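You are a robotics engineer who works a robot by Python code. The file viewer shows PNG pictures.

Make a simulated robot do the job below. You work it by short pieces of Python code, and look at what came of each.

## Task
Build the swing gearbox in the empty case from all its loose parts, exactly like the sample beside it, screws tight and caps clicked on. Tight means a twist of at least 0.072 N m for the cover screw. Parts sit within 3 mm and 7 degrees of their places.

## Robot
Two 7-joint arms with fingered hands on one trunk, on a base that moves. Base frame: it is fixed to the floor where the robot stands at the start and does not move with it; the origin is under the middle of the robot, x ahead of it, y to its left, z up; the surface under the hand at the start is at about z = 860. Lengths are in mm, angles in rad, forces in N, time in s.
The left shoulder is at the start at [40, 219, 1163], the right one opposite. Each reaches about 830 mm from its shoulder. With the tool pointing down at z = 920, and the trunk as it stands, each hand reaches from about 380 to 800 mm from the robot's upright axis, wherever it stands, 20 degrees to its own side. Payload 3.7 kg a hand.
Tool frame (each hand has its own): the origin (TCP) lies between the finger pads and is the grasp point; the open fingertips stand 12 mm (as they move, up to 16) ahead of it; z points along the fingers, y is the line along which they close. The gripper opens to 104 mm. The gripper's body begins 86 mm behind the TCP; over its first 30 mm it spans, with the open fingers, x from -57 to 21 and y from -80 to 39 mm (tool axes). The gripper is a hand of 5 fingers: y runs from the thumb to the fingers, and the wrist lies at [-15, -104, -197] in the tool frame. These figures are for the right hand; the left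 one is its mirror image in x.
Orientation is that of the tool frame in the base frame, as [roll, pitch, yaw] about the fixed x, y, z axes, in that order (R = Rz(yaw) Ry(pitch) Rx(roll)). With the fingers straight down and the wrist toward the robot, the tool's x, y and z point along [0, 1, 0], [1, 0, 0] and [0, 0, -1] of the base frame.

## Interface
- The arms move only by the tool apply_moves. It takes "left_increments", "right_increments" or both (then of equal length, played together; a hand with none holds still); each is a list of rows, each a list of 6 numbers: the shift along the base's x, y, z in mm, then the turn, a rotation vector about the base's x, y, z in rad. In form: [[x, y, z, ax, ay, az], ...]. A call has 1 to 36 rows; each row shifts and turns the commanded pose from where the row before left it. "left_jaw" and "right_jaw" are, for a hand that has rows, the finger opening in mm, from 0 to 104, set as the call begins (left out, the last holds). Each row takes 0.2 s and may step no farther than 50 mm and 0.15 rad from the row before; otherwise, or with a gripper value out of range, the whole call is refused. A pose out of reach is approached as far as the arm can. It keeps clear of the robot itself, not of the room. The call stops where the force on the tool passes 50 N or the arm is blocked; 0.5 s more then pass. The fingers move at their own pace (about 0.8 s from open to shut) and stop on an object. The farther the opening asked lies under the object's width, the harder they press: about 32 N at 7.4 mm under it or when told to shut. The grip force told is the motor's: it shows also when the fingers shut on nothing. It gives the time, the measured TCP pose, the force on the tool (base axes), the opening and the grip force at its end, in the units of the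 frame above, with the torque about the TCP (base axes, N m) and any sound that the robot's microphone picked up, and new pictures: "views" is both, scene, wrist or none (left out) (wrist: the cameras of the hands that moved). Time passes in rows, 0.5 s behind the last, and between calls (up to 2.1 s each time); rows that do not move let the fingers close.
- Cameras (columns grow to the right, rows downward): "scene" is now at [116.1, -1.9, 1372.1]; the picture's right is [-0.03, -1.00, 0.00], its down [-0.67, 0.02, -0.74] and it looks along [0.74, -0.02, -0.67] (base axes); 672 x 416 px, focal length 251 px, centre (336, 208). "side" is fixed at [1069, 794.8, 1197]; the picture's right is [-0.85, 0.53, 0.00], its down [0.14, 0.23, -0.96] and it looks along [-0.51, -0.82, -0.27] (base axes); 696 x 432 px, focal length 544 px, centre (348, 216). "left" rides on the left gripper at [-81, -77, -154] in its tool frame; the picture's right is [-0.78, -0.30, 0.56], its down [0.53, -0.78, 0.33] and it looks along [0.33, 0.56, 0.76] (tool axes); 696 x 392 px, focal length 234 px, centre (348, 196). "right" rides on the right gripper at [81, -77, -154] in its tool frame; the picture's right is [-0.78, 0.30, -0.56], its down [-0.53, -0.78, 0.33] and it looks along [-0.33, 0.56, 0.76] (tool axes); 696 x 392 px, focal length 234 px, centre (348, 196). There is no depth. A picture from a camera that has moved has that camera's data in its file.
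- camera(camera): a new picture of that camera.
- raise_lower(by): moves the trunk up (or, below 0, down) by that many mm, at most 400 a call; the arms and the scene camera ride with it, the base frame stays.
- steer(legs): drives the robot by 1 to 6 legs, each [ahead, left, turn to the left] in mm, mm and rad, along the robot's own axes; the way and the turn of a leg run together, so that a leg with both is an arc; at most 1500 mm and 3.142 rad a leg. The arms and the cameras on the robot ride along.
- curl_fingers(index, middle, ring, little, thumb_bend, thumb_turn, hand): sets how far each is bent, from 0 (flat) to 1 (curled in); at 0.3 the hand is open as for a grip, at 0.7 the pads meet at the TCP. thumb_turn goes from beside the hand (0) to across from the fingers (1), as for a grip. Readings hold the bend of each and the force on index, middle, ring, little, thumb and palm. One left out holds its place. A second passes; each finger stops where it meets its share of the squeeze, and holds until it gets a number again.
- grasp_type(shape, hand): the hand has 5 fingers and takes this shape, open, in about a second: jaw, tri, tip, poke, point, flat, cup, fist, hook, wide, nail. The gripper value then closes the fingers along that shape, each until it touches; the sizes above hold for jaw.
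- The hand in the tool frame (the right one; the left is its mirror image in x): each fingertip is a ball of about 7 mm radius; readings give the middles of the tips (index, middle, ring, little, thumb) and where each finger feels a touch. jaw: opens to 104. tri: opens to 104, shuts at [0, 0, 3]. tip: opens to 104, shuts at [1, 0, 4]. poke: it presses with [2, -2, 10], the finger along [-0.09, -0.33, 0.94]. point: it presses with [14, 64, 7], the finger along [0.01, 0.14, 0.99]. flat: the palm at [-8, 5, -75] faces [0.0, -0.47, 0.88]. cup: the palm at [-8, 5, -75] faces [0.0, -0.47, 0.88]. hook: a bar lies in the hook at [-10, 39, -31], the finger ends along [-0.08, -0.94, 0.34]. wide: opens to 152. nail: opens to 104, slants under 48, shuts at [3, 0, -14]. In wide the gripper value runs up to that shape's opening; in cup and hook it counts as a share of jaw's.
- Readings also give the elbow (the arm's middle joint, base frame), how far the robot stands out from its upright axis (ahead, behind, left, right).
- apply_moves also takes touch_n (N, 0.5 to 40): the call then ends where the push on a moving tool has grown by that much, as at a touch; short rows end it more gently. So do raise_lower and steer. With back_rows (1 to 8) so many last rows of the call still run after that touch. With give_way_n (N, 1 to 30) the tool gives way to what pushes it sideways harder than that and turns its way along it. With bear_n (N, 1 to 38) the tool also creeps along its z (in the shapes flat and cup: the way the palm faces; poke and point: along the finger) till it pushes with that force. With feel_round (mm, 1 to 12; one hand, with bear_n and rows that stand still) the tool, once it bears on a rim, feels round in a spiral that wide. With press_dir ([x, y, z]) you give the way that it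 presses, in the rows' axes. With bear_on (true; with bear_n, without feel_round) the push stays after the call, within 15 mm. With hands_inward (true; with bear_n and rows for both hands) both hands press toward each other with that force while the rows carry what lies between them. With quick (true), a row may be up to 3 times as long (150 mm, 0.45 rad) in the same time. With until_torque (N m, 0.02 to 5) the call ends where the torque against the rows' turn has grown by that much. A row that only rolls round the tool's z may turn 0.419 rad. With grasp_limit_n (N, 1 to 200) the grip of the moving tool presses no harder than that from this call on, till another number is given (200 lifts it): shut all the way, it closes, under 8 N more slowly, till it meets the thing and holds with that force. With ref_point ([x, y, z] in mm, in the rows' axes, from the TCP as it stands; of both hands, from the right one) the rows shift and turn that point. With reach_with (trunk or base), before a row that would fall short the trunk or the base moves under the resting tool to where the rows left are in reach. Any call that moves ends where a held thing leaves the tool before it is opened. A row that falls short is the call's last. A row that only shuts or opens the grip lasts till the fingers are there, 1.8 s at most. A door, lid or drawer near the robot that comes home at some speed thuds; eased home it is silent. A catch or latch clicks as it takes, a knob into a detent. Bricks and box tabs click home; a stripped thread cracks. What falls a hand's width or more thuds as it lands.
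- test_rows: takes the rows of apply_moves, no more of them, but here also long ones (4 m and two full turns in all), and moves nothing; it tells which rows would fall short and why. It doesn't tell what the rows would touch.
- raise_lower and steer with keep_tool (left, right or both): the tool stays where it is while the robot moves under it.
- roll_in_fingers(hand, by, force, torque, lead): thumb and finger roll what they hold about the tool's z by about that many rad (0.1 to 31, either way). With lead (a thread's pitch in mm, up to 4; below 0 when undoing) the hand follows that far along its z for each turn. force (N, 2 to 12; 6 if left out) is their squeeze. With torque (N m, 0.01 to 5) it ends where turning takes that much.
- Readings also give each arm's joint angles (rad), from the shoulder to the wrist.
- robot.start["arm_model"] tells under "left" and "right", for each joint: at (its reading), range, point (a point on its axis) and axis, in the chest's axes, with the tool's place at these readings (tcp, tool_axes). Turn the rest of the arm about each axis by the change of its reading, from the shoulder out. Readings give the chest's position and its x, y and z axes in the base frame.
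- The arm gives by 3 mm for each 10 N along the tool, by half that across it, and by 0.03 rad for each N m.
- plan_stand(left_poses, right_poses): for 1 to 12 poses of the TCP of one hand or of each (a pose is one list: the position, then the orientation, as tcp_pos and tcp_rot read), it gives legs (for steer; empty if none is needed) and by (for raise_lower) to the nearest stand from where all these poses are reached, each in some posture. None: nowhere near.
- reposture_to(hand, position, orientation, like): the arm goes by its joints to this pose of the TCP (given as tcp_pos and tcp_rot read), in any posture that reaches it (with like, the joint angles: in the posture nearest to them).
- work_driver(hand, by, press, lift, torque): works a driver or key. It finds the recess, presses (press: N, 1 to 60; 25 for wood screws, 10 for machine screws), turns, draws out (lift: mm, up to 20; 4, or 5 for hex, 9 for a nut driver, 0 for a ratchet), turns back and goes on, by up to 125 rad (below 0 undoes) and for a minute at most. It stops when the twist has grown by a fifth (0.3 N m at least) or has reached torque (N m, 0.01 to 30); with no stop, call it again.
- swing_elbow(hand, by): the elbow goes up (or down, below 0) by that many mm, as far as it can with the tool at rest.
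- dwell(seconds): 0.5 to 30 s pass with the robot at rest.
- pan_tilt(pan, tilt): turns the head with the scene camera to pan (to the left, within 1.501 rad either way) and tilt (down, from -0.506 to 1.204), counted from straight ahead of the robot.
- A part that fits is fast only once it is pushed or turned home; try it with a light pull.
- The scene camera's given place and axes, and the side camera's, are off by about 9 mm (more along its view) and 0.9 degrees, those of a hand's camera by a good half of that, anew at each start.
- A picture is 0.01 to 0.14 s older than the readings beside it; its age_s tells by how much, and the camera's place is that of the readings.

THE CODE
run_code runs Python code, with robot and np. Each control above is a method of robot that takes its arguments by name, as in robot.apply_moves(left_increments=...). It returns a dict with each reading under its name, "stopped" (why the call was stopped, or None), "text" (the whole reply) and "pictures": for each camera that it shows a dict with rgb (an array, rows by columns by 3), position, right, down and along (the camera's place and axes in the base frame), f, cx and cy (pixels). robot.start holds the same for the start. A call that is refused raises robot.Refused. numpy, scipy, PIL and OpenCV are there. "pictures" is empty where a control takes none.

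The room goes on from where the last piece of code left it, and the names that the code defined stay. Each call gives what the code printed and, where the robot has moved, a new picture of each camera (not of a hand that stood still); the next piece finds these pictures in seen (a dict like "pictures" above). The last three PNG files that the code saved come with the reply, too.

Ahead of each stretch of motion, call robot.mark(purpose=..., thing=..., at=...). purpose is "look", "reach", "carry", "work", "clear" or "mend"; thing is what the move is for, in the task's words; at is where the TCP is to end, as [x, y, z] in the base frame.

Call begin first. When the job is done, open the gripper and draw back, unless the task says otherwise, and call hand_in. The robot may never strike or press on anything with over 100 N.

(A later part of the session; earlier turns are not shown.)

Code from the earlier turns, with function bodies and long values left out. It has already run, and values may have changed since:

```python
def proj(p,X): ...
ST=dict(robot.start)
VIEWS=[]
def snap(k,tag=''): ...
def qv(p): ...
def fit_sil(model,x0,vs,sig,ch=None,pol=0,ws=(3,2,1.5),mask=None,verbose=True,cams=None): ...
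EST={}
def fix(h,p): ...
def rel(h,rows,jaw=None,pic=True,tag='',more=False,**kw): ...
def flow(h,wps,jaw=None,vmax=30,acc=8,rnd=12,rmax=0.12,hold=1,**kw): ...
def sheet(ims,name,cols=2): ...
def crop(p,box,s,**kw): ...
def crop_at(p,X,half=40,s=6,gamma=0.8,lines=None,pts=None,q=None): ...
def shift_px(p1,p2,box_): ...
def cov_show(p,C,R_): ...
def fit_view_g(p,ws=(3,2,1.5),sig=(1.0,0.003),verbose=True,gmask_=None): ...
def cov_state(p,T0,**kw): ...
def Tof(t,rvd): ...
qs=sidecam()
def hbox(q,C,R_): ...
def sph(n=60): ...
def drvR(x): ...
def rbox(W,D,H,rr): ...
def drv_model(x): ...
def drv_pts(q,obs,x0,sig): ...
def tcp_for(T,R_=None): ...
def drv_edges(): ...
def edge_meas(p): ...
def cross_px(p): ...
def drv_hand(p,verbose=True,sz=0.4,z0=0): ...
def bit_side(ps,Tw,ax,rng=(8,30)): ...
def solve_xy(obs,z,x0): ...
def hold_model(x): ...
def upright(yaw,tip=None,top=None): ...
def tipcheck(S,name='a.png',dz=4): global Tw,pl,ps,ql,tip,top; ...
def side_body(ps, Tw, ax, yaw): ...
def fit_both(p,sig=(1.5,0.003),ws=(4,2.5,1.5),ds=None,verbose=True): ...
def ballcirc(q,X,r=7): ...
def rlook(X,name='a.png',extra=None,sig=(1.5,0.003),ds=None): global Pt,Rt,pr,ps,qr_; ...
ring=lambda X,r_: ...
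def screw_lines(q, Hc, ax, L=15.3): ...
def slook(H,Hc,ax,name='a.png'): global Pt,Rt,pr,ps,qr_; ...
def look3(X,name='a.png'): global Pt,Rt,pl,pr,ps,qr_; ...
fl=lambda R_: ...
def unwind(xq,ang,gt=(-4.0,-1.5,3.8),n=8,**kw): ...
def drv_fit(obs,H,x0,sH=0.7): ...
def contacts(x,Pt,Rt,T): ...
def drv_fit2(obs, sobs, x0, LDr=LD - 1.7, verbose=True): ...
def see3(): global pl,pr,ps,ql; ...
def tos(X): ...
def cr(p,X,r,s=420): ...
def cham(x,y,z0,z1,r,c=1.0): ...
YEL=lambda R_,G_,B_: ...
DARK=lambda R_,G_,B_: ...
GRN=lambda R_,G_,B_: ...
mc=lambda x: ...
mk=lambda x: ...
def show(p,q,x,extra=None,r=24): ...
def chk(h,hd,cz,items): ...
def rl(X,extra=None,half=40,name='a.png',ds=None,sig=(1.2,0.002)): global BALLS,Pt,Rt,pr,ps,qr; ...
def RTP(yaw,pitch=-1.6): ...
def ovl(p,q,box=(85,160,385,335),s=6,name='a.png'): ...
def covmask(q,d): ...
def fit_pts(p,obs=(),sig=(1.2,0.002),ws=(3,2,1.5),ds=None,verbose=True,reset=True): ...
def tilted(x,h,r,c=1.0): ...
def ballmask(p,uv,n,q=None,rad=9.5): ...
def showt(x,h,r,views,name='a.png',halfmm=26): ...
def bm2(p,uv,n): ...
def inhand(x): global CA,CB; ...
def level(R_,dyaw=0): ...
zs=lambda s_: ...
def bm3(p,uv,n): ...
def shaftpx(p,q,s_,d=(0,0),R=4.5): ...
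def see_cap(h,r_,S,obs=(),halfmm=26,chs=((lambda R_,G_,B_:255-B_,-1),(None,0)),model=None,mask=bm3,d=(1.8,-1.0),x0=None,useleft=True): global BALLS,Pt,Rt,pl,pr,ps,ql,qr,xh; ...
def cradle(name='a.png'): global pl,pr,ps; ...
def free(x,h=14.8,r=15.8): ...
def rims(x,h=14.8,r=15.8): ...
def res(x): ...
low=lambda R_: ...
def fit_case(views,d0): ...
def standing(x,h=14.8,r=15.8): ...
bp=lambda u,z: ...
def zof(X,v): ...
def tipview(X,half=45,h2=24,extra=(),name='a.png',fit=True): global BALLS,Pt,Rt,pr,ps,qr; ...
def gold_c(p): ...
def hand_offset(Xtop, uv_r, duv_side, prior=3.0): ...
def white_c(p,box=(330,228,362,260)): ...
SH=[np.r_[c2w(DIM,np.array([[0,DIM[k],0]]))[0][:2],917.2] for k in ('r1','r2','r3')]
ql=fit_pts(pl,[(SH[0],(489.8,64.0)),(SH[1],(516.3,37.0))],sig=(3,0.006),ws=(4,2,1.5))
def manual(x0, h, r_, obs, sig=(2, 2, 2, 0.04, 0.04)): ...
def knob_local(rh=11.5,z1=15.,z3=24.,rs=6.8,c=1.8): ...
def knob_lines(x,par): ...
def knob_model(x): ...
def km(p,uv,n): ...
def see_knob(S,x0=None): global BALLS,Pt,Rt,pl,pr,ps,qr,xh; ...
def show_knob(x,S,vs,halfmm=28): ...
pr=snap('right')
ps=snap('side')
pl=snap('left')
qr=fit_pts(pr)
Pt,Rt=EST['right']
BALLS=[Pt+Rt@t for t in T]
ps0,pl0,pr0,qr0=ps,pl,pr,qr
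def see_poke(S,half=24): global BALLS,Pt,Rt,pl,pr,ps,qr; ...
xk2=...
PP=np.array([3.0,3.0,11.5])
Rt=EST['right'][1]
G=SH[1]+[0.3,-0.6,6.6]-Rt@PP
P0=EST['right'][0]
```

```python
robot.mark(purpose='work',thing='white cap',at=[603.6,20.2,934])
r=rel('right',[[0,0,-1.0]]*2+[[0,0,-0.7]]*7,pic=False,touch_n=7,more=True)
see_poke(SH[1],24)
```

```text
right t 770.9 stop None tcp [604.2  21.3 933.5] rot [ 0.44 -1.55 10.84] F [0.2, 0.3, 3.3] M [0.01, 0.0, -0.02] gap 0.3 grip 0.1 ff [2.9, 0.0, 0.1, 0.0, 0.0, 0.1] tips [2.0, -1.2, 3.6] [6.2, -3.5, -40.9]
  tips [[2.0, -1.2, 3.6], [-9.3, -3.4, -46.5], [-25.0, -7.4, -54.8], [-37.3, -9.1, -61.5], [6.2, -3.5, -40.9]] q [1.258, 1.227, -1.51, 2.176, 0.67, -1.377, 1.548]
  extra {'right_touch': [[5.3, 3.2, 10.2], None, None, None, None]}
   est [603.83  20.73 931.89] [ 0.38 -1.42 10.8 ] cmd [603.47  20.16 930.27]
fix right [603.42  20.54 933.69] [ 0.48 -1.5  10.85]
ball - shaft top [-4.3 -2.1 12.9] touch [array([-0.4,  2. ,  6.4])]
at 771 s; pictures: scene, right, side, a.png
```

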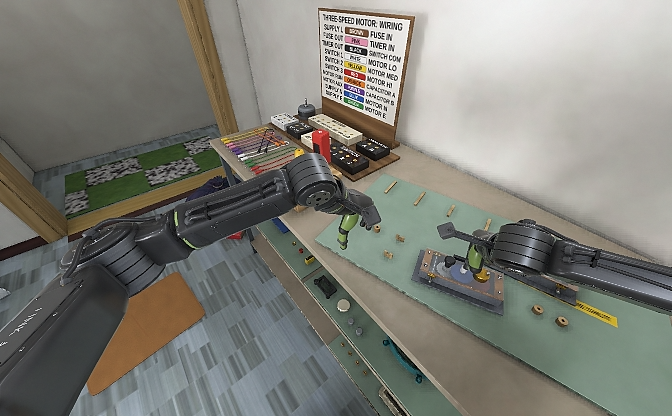

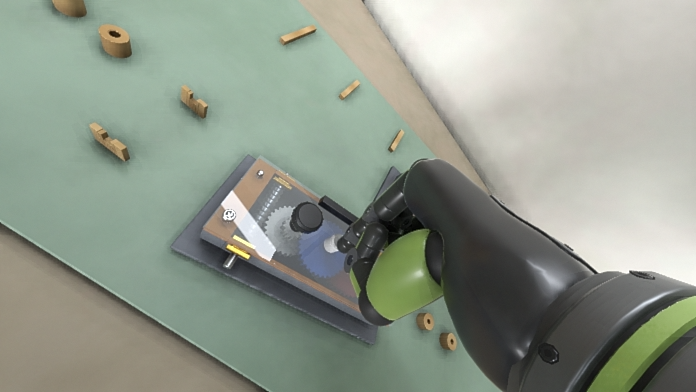

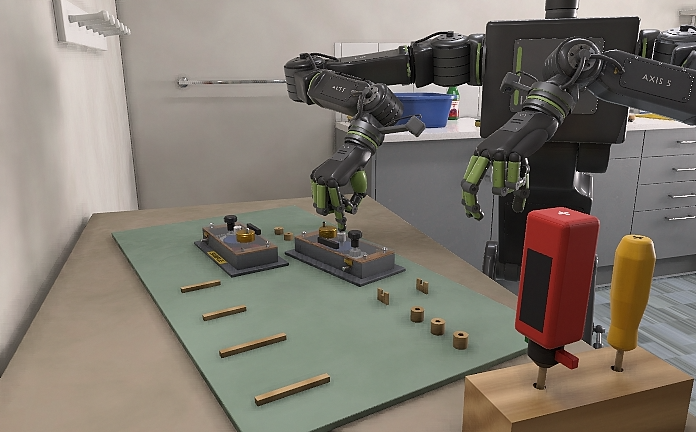

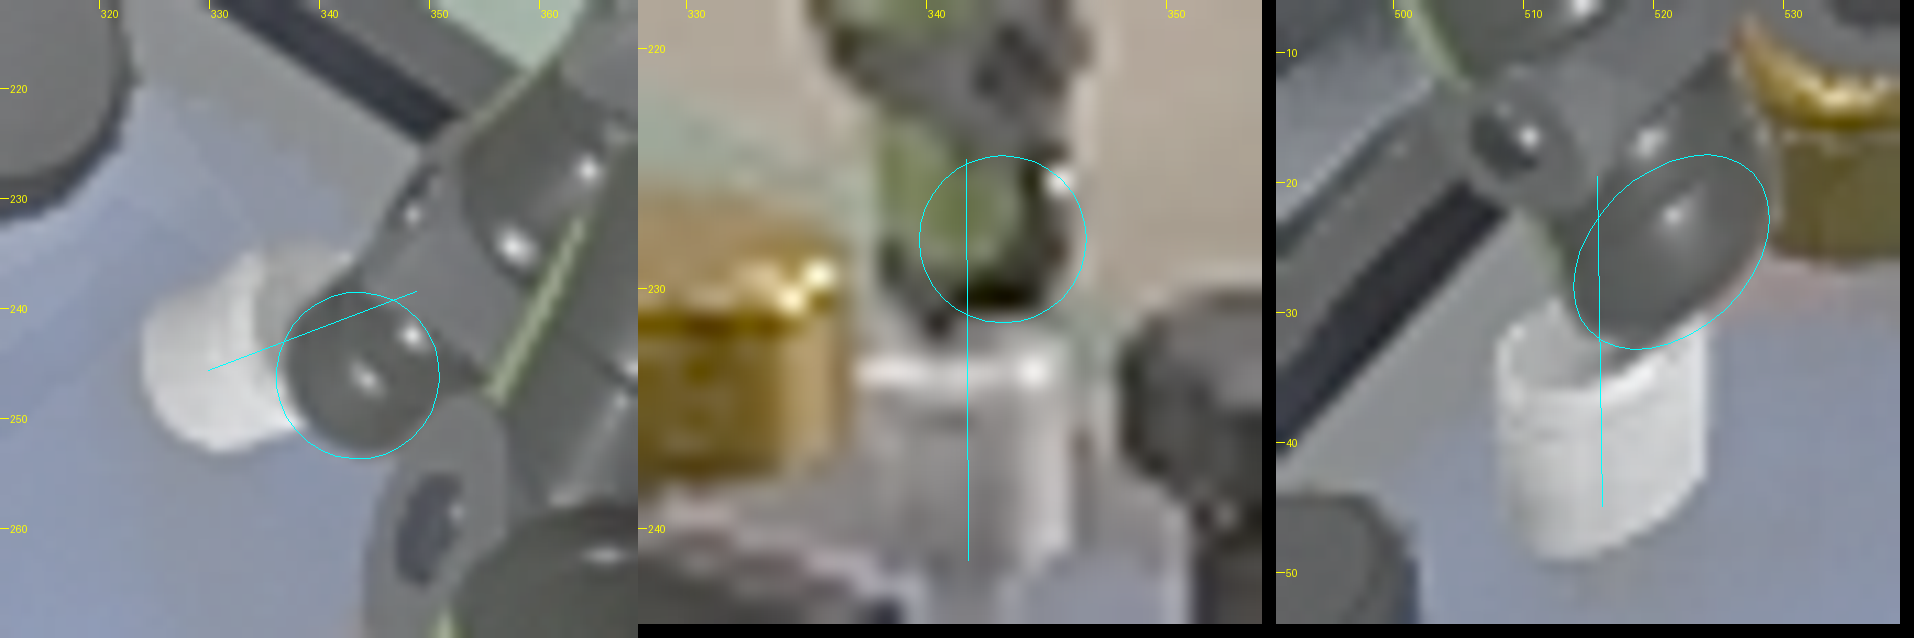

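```python
r=rel('right',[[0,0,-0.7]]*6,pic=False,touch_n=8,more=True)
see_poke(SH[1],24)
```

```text
right t 772.5 stop None tcp [604.7  23.3 932.1] rot [ 0.68 -1.7  10.95] F [-0.4, 0.5, 9.5] M [0.08, -0.03, 0.03] gap 0.3 grip 0.0 ff [9.6, 0.1, 0.1, 0.0, 0.0, 0.1] tips [2.2, -0.4, 2.8] [6.2, -3.5, -40.9]
  tips [[2.2, -0.4, 2.8], [-9.3, -3.4, -46.5], [-25.0, -7.4, -54.8], [-37.3, -9.1, -61.5], [6.2, -3.5, -40.9]] q [1.255, 1.223, -1.51, 2.171, 0.661, -1.372, 1.55]
  extra {'right_touch': [[5.0, 4.2, 10.8], None, None, None, None]}
   est [603.42  20.54 929.49] [ 0.48 -1.5  10.85] cmd [603.42  20.54 929.49]
fix right [604.15  21.64 933.73] [ 0.72 -1.76 10.82]
ball - shaft top [-2.8 -0.7 13.7] touch [array([1.4, 3. , 5.9])]
at 773 s; pictures: scene, side, a.png
```

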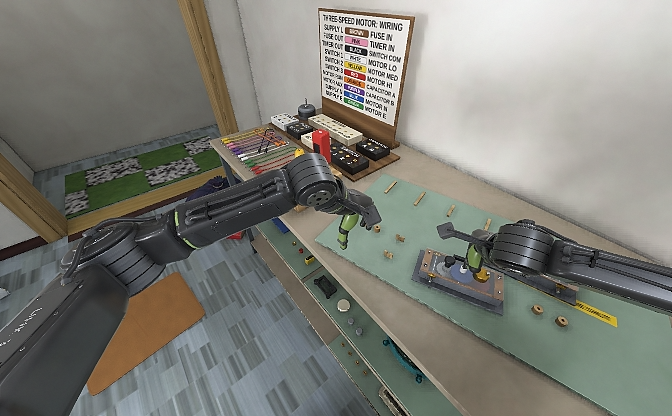

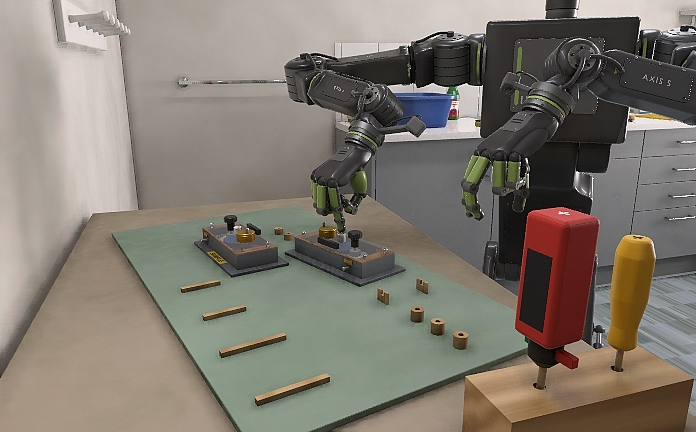

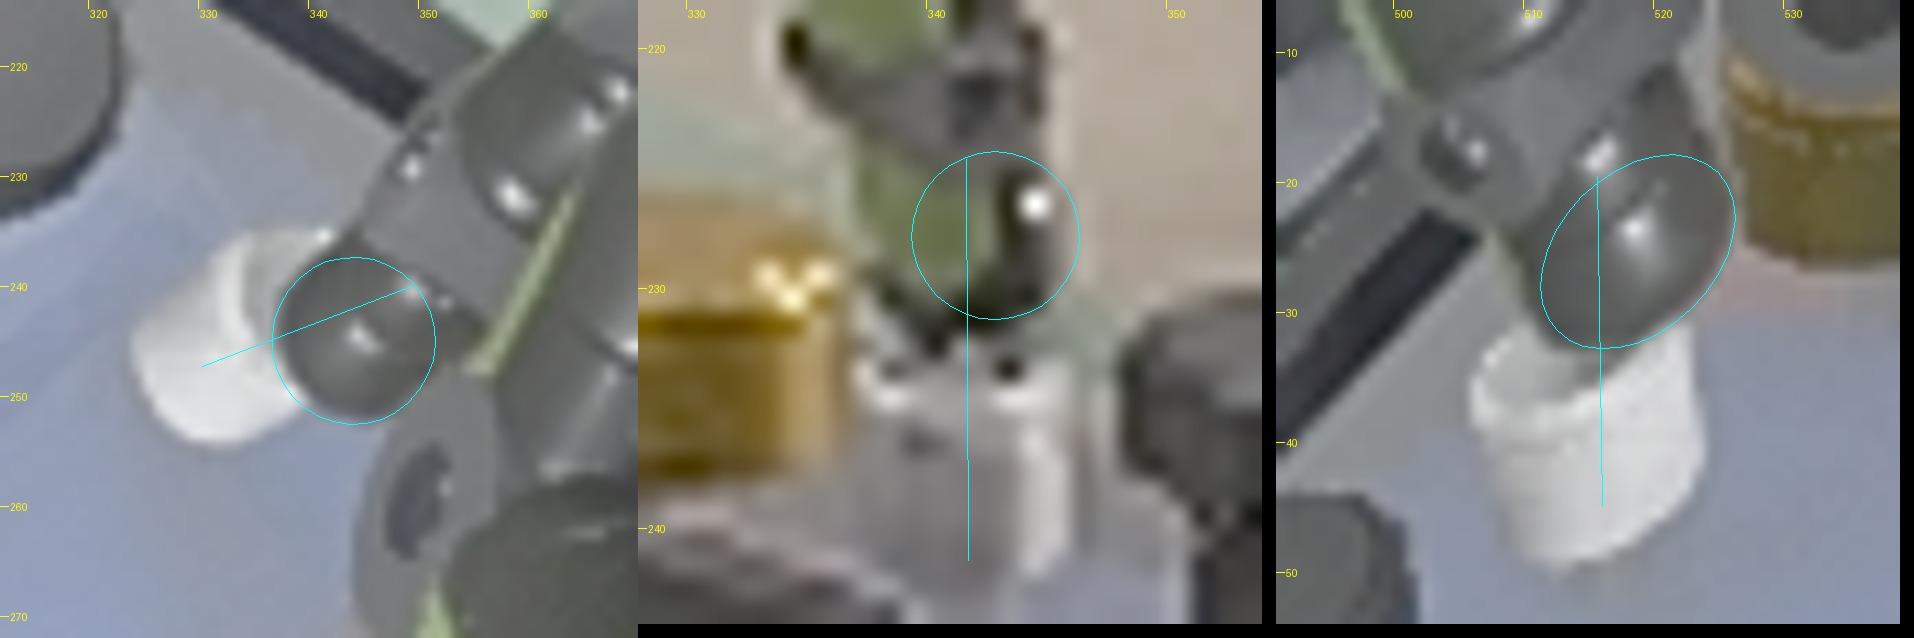

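```python
def pm(p,uv,n): return ballmask(p,uv,n,rad=9.0)|((p['cam']=='side')&(n[:,0]<-0.5))
for ch,pol in ((None,0),(lambda R_,G_,B_:255-B_,-1)):
    x=fit_sil(lambda x:tilted(x,14.8,7.0,0.9),np.r_[SH[1]+[0,0,-9],-0.08,0.08],[pr,ps,pl],[2,2,2,.08,.08],ch=ch,pol=pol,cams=[qr,qs,ql],ws=(2,1.5),mask=pm,verbose=False); print(x[:3]-SH[1],np.degrees(x[3:]))
showt(x,14.8,7.0,[(pr,qr),(ps,qs),(pl,ql)],halfmm=24)
ids=sorted(VIEWS)[-14:] if isinstance(VIEWS,dict) else list(range(len(VIEWS)))[-14:]
sv=[VIEWS[i] for i in ids if VIEWS[i]['cam']=='side']; print([v['id'] for v in sv])
sheet([crop(v,(312,218,372,262),10,gamma=0.7) for v in [ps0]+sv[-3:]],'b.png',2)
```

```text
[ 0.19 -0.1  -8.39] [-5.03  3.89]
[-1.56 -0.68 -9.57] [-15.43   7.94]
[553, 556, 559, 562, 565]
at 773 s; pictures: a.png, b.png
```

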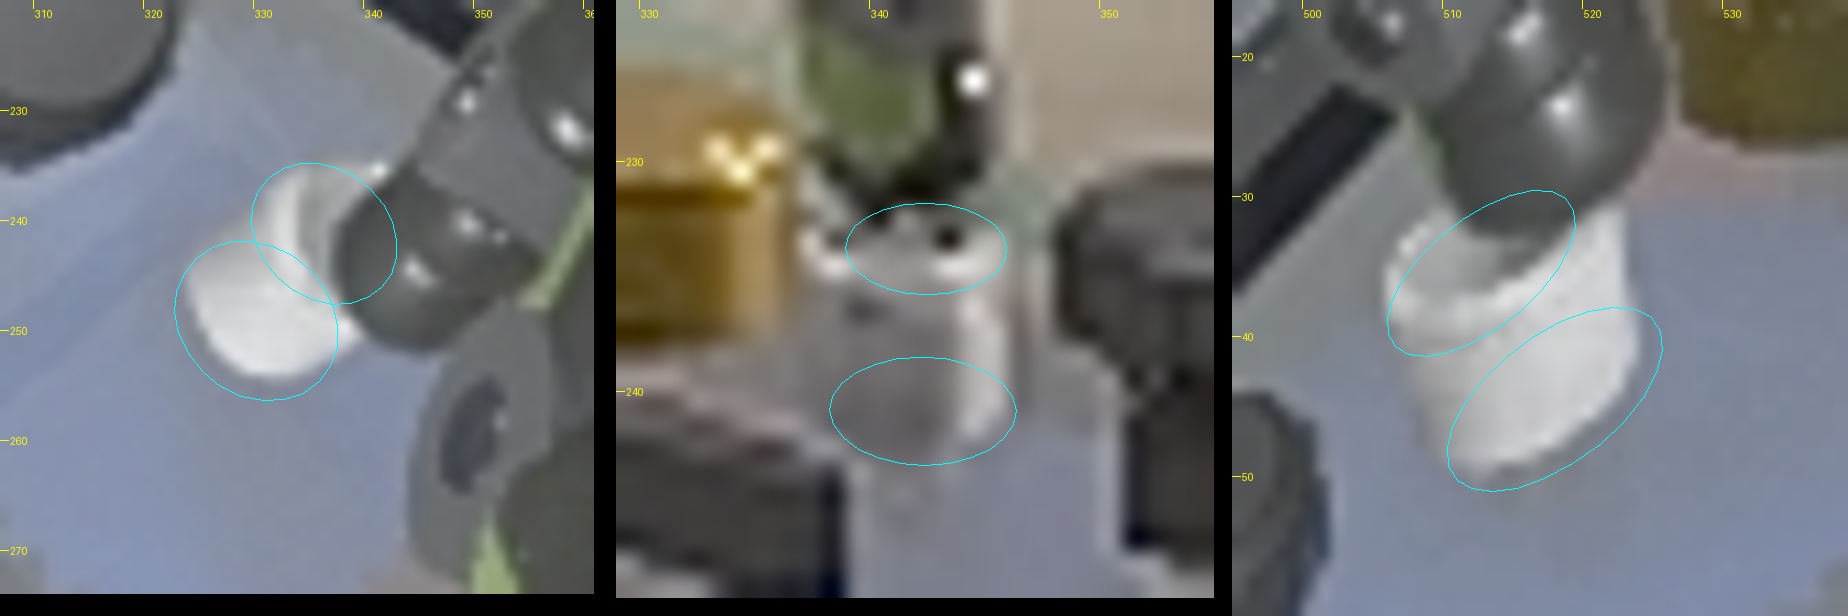

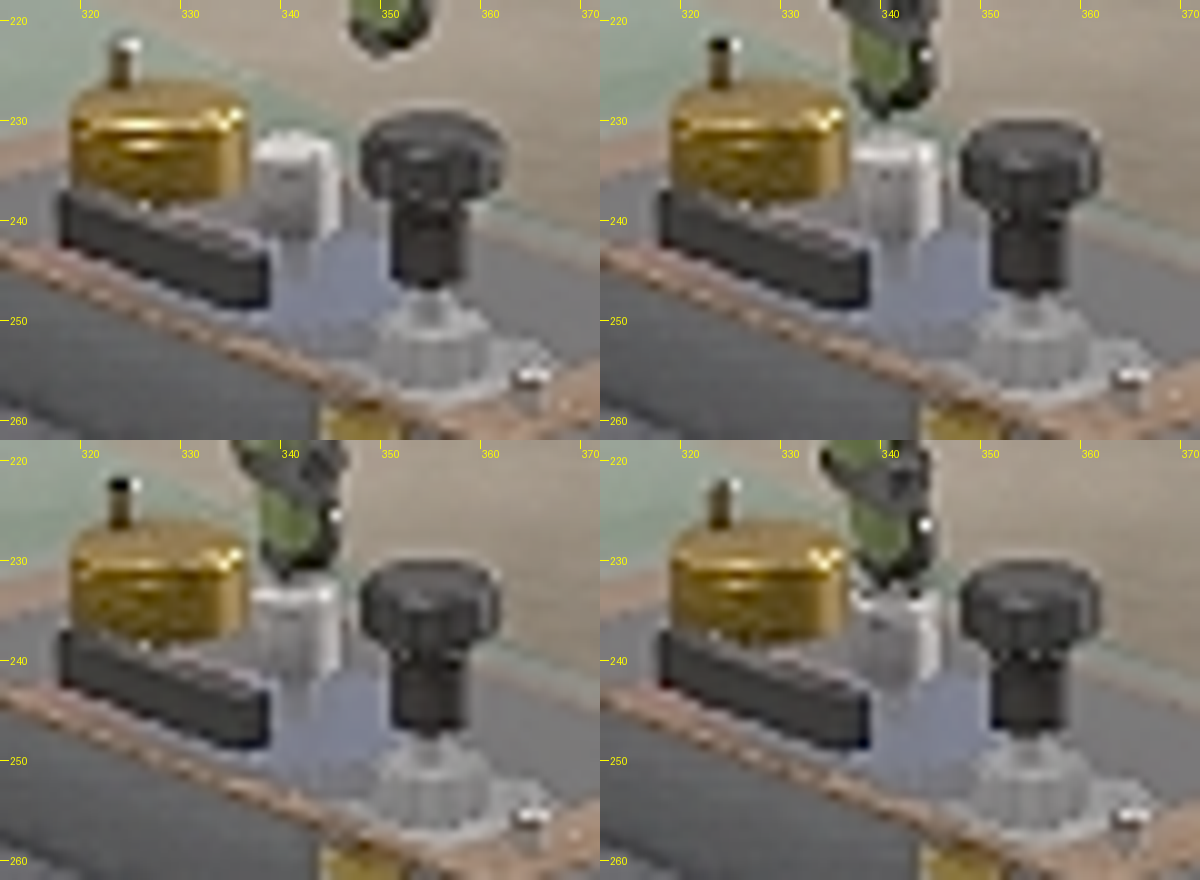

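```python
r=rel('right',[[-0.25,-0.5,0]]*4+[[0,0,0]],pic=False,more=True)
rc=robot.camera(camera='side'); print(rc['text'][:400]); print([k for k in rc])
see_poke(SH[1],24)
x=fit_sil(lambda x:tilted(x,14.8,7.0,0.9),np.r_[SH[1]+[0,0,-8.7],0,0],[pr,ps,pl],[2,2,2,.08,.08],ch=None,pol=0,cams=[qr,qs,ql],ws=(2,1.5),mask=pm,verbose=False); print(x[:3]-SH[1],np.degrees(x[3:]))
```

```text
right t 773.6 stop None tcp [604.   22.  931.6] rot [ 0.68 -1.7  11.  ] F [0.4, 0.0, 10.6] M [0.07, -0.06, 0.03] gap 0.3 grip 0.1 ff [9.7, 0.0, 0.0, 0.0, 0.1, 0.1] tips [2.2, -0.4, 2.8] [6.2, -3.5, -40.9]
  tips [[2.2, -0.4, 2.8], [-9.3, -3.4, -46.5], [-25.0, -7.4, -54.8], [-37.3, -9.1, -61.5], [6.2, -3.5, -40.9]] q [1.251, 1.229, -1.51, 2.176, 0.658, -1.37, 1.552]
  extra {'right_touch': [[4.7, 4.2, 11.0], None, None, None, None], 'heard': 'snap'}
   est [603.15  19.64 933.73] [ 0.72 -1.76 10.82] cmd [603.15  19.64 933.73]
taken
['stopped', 'text', 'taken', 'pictures']
fix right [603.38  20.77 932.6 ] [ 0.68 -1.91 10.89]
ball - shaft top [-3.6 -1.6 12.6] touch [array([0.7, 1.9, 4.6])]
[ 0.28  0.43 -8.79] [-0.48 -1.05]
at 774 s; pictures: scene, side, a.png
```

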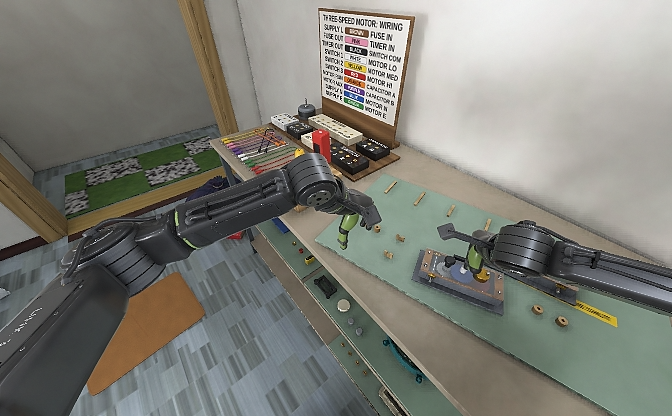

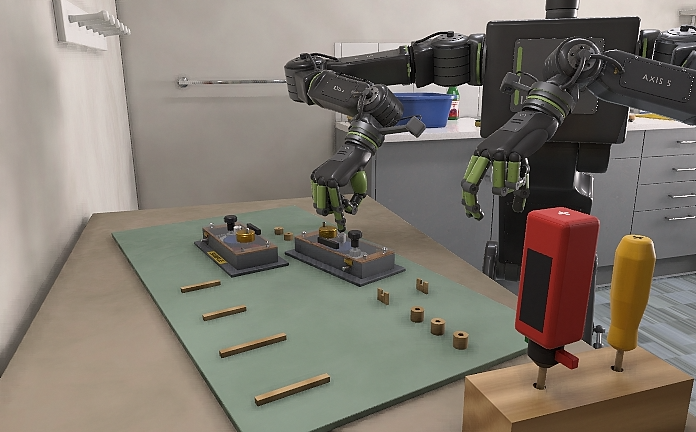

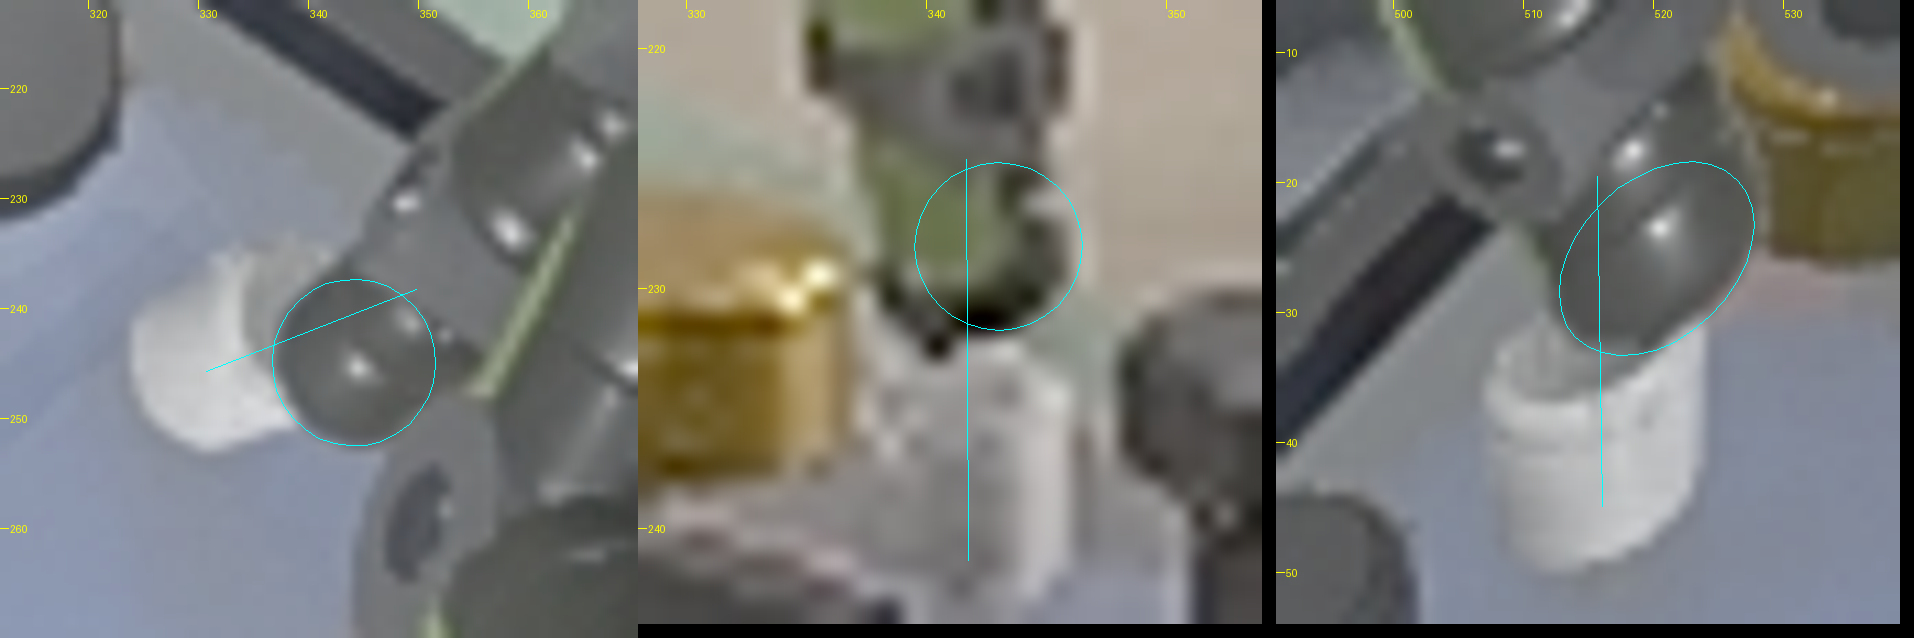

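```python
Rt=RTP(10.9,-1.4); P0=np.array([602.6,19.2,926.3])   # commanded pose, unloaded
G=SH[2]+[0,0,6.6]+Rt@np.array([1.2,-0.8,0])-Rt@np.array([4.8,3.4,11.3]); print(G)
robot.mark(purpose='reach',thing='crank cap',at=[float(v) for v in G])
EST['right']=(P0,Rt)
r=flow('right',[(P0+[0,0,17],None),(G+[-1,5,P0[2]+17-G[2]],None),(G+[0,0,5.5],None)],vmax=14,acc=5,rnd=6,pic=False)
see_poke(SH[2],30)
```

```text
[608.46 -16.48 934.99]
rows 7
right t 775.1 stop None tcp [610.1 -15.5 940.2] rot [ 0.53 -1.37 10.95] F [-1.2, 1.1, -1.2] M [-0.02, -0.02, -0.04] gap 0.3 grip 0.0 ff [0.4, 0.0, 0.0, 0.1, 0.0, 0.1] tips [2.2, 0.9, 2.7] [6.2, -3.5, -40.9]
  extra {'right_touch': [[-3.7, 2.5, 10.8], None, None, None, None]}
   est [609.28 -15.99 940.35] [ 0.33 -1.38 10.92] cmd [608.46 -16.48 940.49]
fix right [608.81 -15.9  940.74] [ 0.36 -1.37 10.9 ]
ball - shaft top [-2.8 -1.4 20.9] touch [array([ 0. , -6.9, 12.8])]
at 775 s; pictures: scene, right, side, a.png
```

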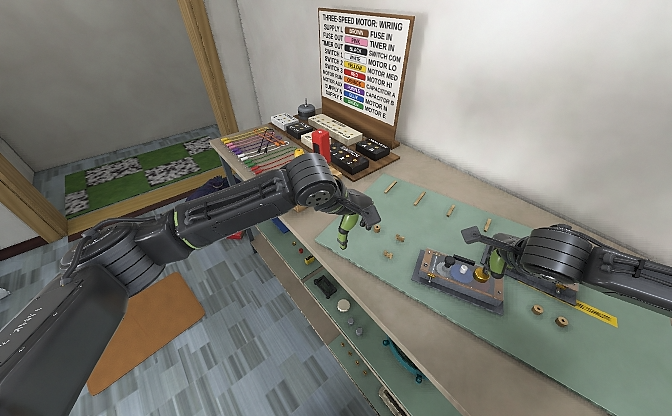

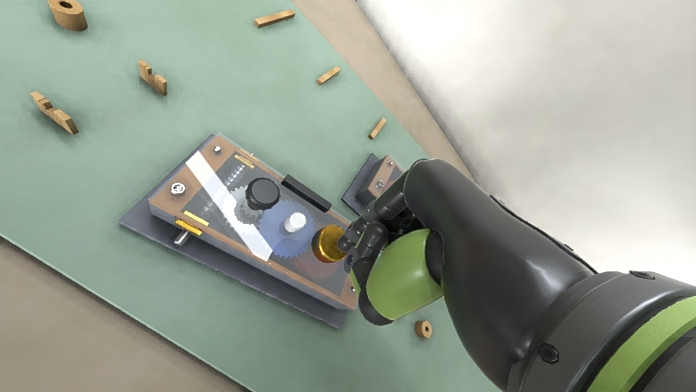

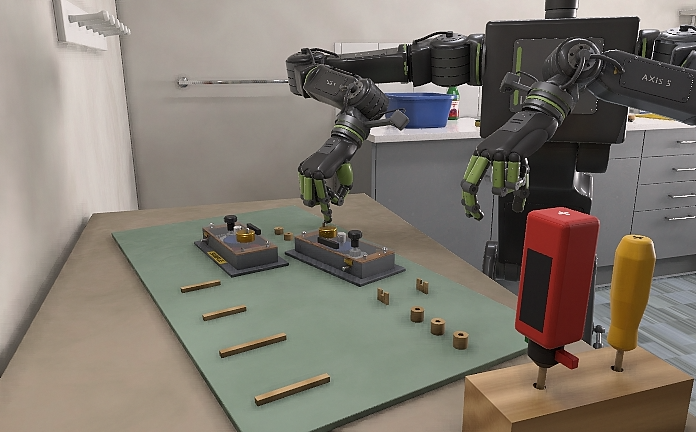

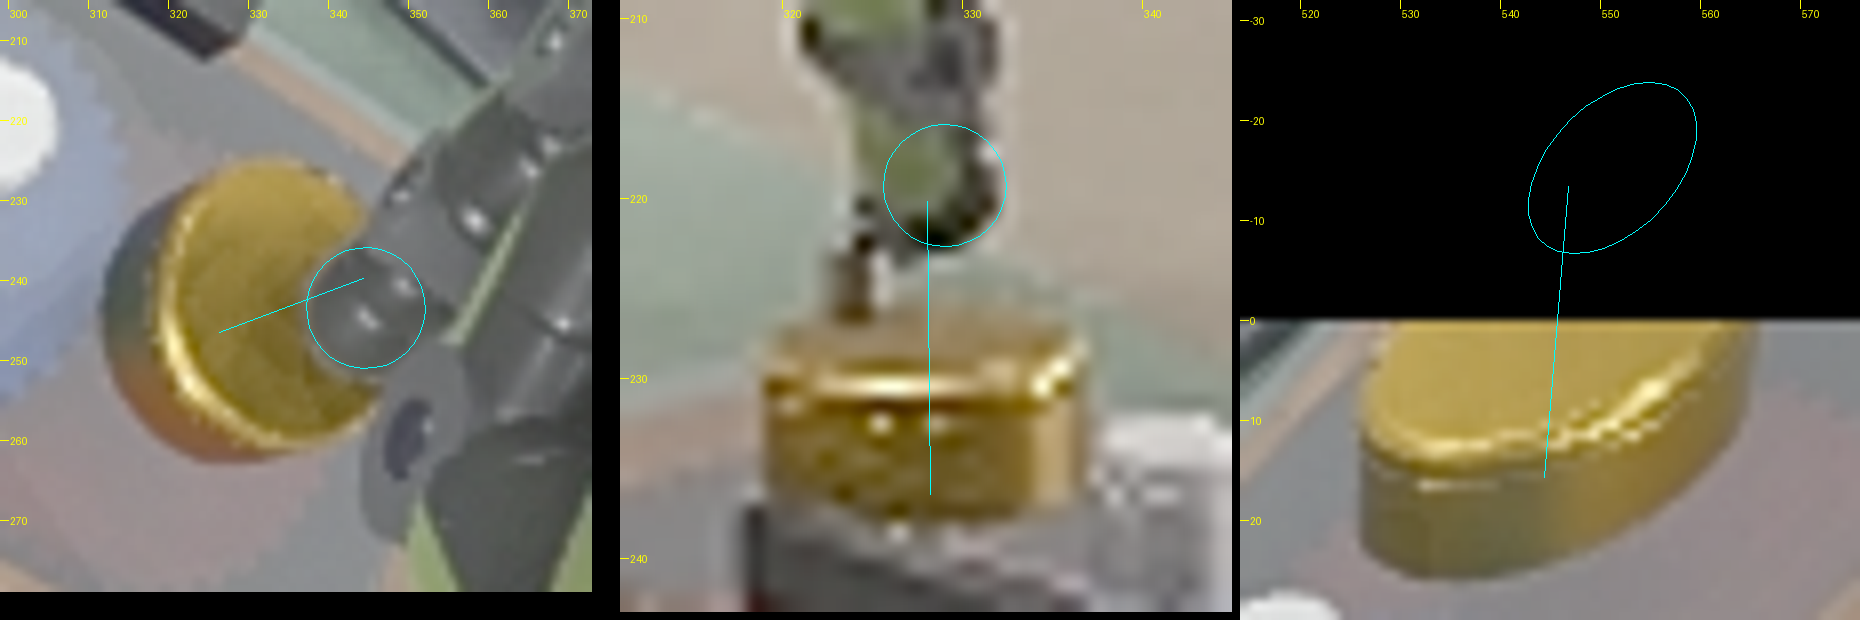

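```python
robot.mark(purpose='work',thing='crank cap',at=[608.3,-15.2,933.5])
ax=np.array([0.98,0.19,0])*np.radians(3.0)
rows=[[-0.25,0.4,-0.3,*(ax/2)]]*2+[[0,0,-1.3]]*4+[[-0.05,-0.1,-0.8]]*5
r=rel('right',rows,pic=False,touch_n=7,more=True)
see_poke(SH[2],30)
x=fit_sil(lambda x:tilted(x,14.8,15.8,0.9),np.r_[SH[2]+[0,0,-8.7],0,0],[pr,ps,pl],[2,2,2,.08,.08],ch=None,pol=0,cams=[qr,qs,ql],ws=(2,1.5),mask=lambda p,uv,n:ballmask(p,uv,n,rad=10),verbose=False); print(x[:3]-SH[2],np.degrees(x[3:]))
```

```text
right t 777.9 stop None tcp [608.9 -15.4 933.5] rot [ 3.33 -1.04 10.91] F [-1.2, 1.2, 2.2] M [0.04, 0.01, 0.01] gap 0.3 grip 0.1 ff [2.4, 0.0, 0.0, 0.0, 0.0, 0.0] tips [1.8, -0.8, 2.4] [6.2, -3.5, -40.9]
  tips [[1.8, -0.8, 2.4], [-9.3, -3.4, -46.5], [-25.0, -7.4, -54.8], [-37.3, -9.1, -61.5], [6.2, -3.5, -40.9]] q [1.216, 1.388, -1.492, 2.213, 0.679, -1.229, 1.511]
  extra {'right_touch': [[5.5, 1.6, 10.0], None, None, None, None]}
   est [608.48 -15.5  932.22] [ 3.34 -1.06 10.89] cmd [608.06 -15.6  930.94]
fix right [608.29 -15.93 931.89] [ 3.24 -1.02 10.92]
ball - shaft top [-5.  -2.1 12.4] touch [array([-3.2,  2.4,  5. ])]
[ 0.16  1.16 -8.65] [3.93 1.9 ]
at 778 s; pictures: scene, right, side, a.png
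```

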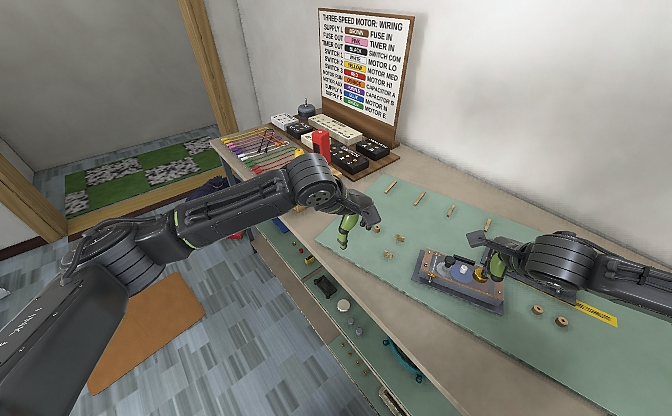

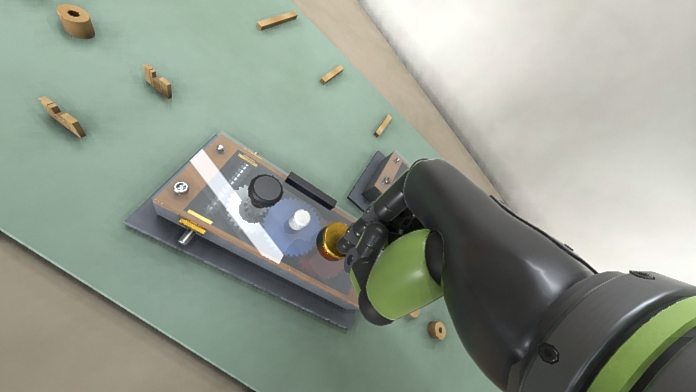

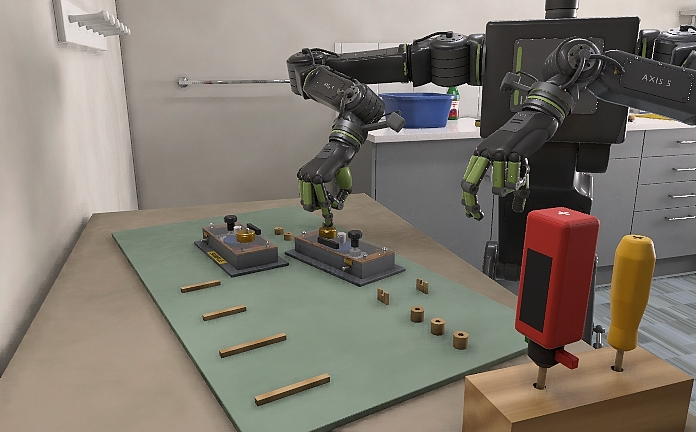

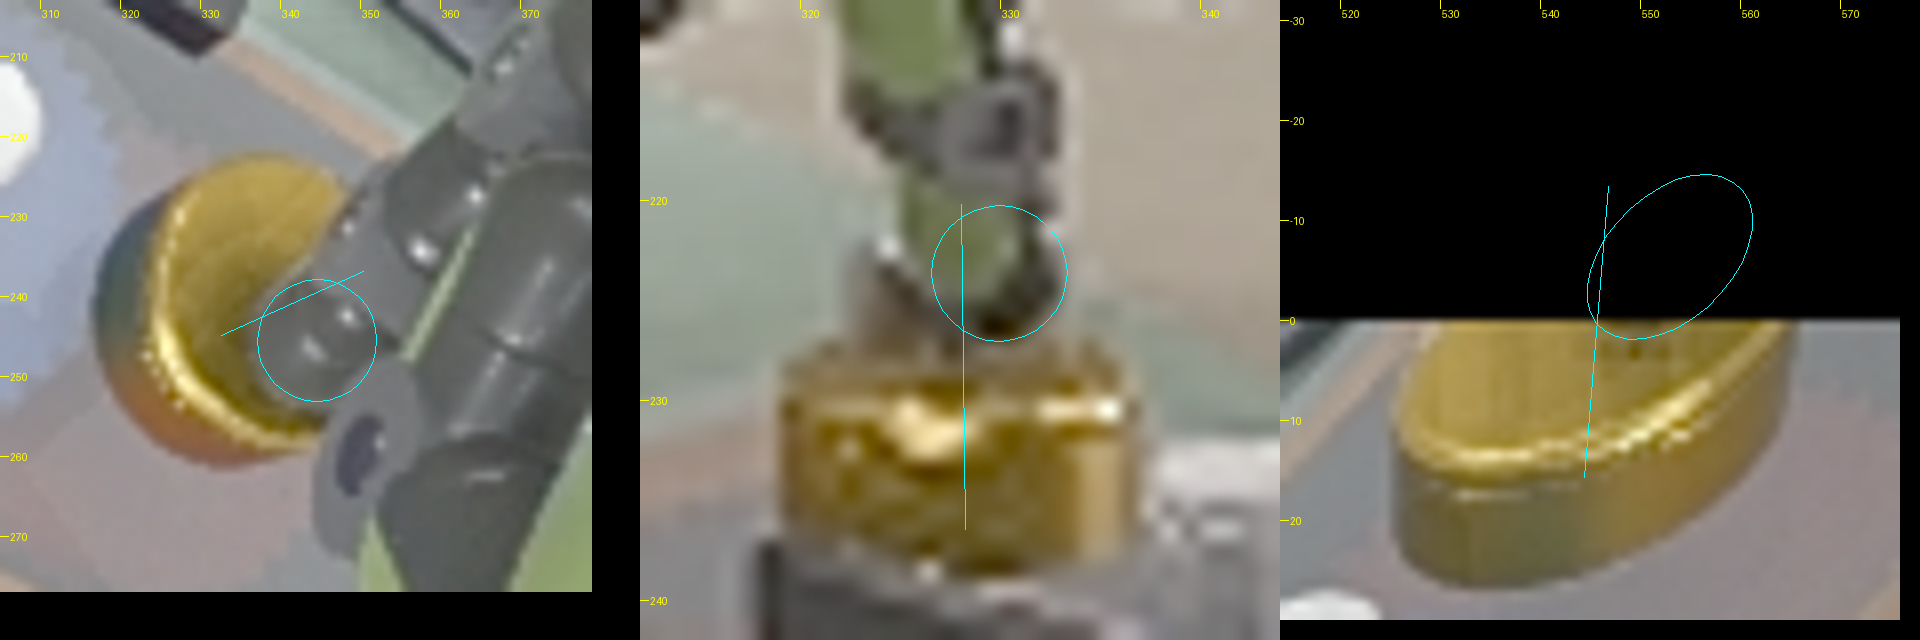

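```python
r=rel('right',[[0.0,-0.25,-0.7]]*6,pic=False,touch_n=8,more=True)
see_poke(SH[2],30)
x=fit_sil(lambda x:tilted(x,14.8,15.8,0.9),np.r_[SH[2]+[0,0,-8.7],0,0],[pr,ps,pl],[2,2,2,.08,.08],ch=None,pol=0,cams=[qr,qs,ql],ws=(2,1.5),mask=lambda p,uv,n:ballmask(p,uv,n,rad=10),verbose=False); print(x[:3]-SH[2],np.degrees(x[3:]))
```

```text
right t 779.8 stop None tcp [608.4 -13.7 931.9] rot [ 3.52 -1.25 11.02] F [-0.8, 2.0, 8.6] M [0.07, 0.0, 0.03] gap 0.3 grip 0.3 ff [8.5, 0.0, 0.0, 0.1, 0.1, 0.1] tips [1.8, -0.8, 2.4] [6.2, -3.5, -40.9]
  tips [[1.8, -0.8, 2.4], [-9.3, -3.4, -46.5], [-25.0, -7.4, -54.8], [-37.3, -9.1, -61.5], [6.2, -3.5, -40.9]] q [1.21, 1.388, -1.494, 2.213, 0.667, -1.22, 1.518]
  extra {'right_touch': [[4.9, 2.6, 10.2], None, None, None, None]}
   est [608.29 -17.43 927.69] [ 3.24 -1.02 10.92] cmd [608.29 -17.43 927.69]
fix right [607.99 -15.82 931.06] [ 3.53 -1.16 10.98]
ball - shaft top [-5.3 -2.  11.5] touch [array([-2.4,  2.2,  4. ])]
[ 0.02  1.3  -9.05] [2.41 2.5 ]
at 780 s; pictures: scene, side, a.png
```

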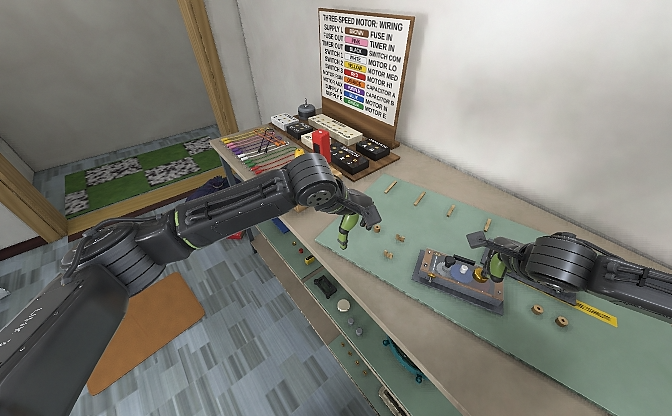

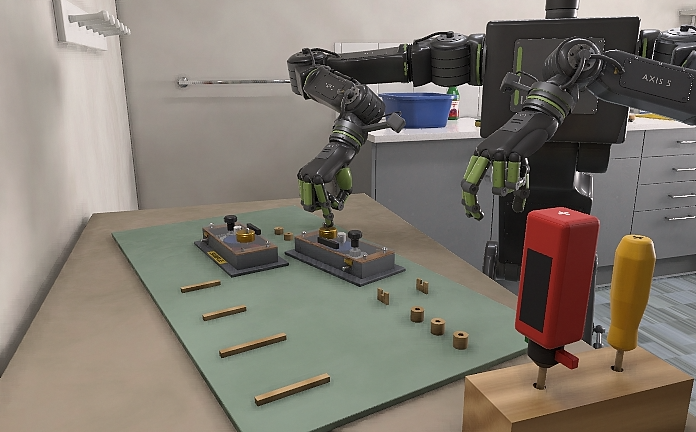

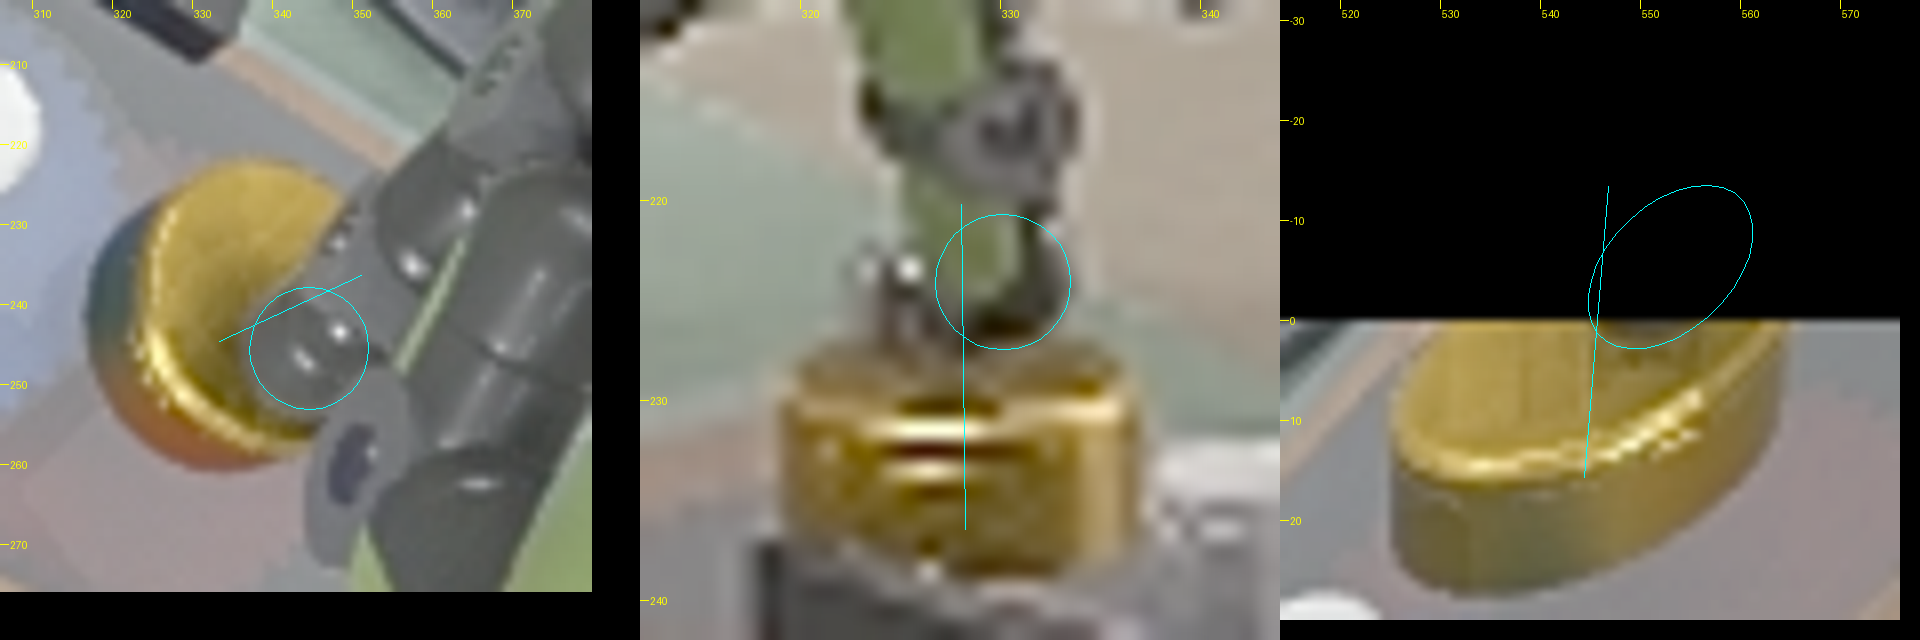

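```python
ids=sorted(VIEWS) if isinstance(VIEWS,dict) else list(range(len(VIEWS)))
last9=[VIEWS[i] for i in ids[-9:]]; print([(v['id'],v['cam']) for v in last9])
def cmask(p,uv,n):
    m=np.zeros(len(uv),bool)
    if p['cam']=='right': m=(n[:,0]>0.45)
    if p['cam']=='side': m=(n[:,1]<-0.3)|((n[:,1]>0.3)&(n[:,0]<0.05))
    return m
out=[]
for k in range(3):
    vv={v['cam']:v for v in last9[3*k:3*k+3]}; q_=qv(vv['right'])
    for ch,pol in ((None,0),(lambda R_,G_,B_:np.clip(128+(R_+G_)/2-B_,0,255),-1)):
        x=fit_sil(lambda x:tilted(x,14.8,15.8,0.9),np.r_[SH[2]+[0,0,-8.7],0,0],[vv['right'],vv['side'],vv['left']],[2,2,2,.08,.08],ch=ch,pol=pol,cams=[q_,qs,ql],ws=(2,1.5),mask=cmask,verbose=False); print(k,x[:3]-SH[2],np.degrees(x[3:]))
    out+= [crop(vv['side'],(312,218,344,244),18,gamma=0.7),crop(vv['left'],(520,0,570,36),12,gamma=0.7)]
sheet([out[0],out[2],out[4],out[1],out[3],out[5]],'a.png',3)
```

```text
[(570, 'right'), (571, 'side'), (572, 'left'), (573, 'right'), (574, 'side'), (575, 'left'), (576, 'right'), (577, 'side'), (578, 'left')]
0 [ 0.    0.58 -7.34] [1.18 0.68]
0 [ 0.43  0.1  -7.34] [ 0.06 -0.04]
1 [ 0.07  1.12 -8.59] [3.32 2.29]
1 [ 0.47  0.44 -7.98] [ 0.1  -0.07]
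2 [-0.07  1.31 -8.72] [1.76 1.78]
2 [ 0.49  0.83 -8.45] [ 0.09 -0.15]
at 780 s; pictures: a.png
```

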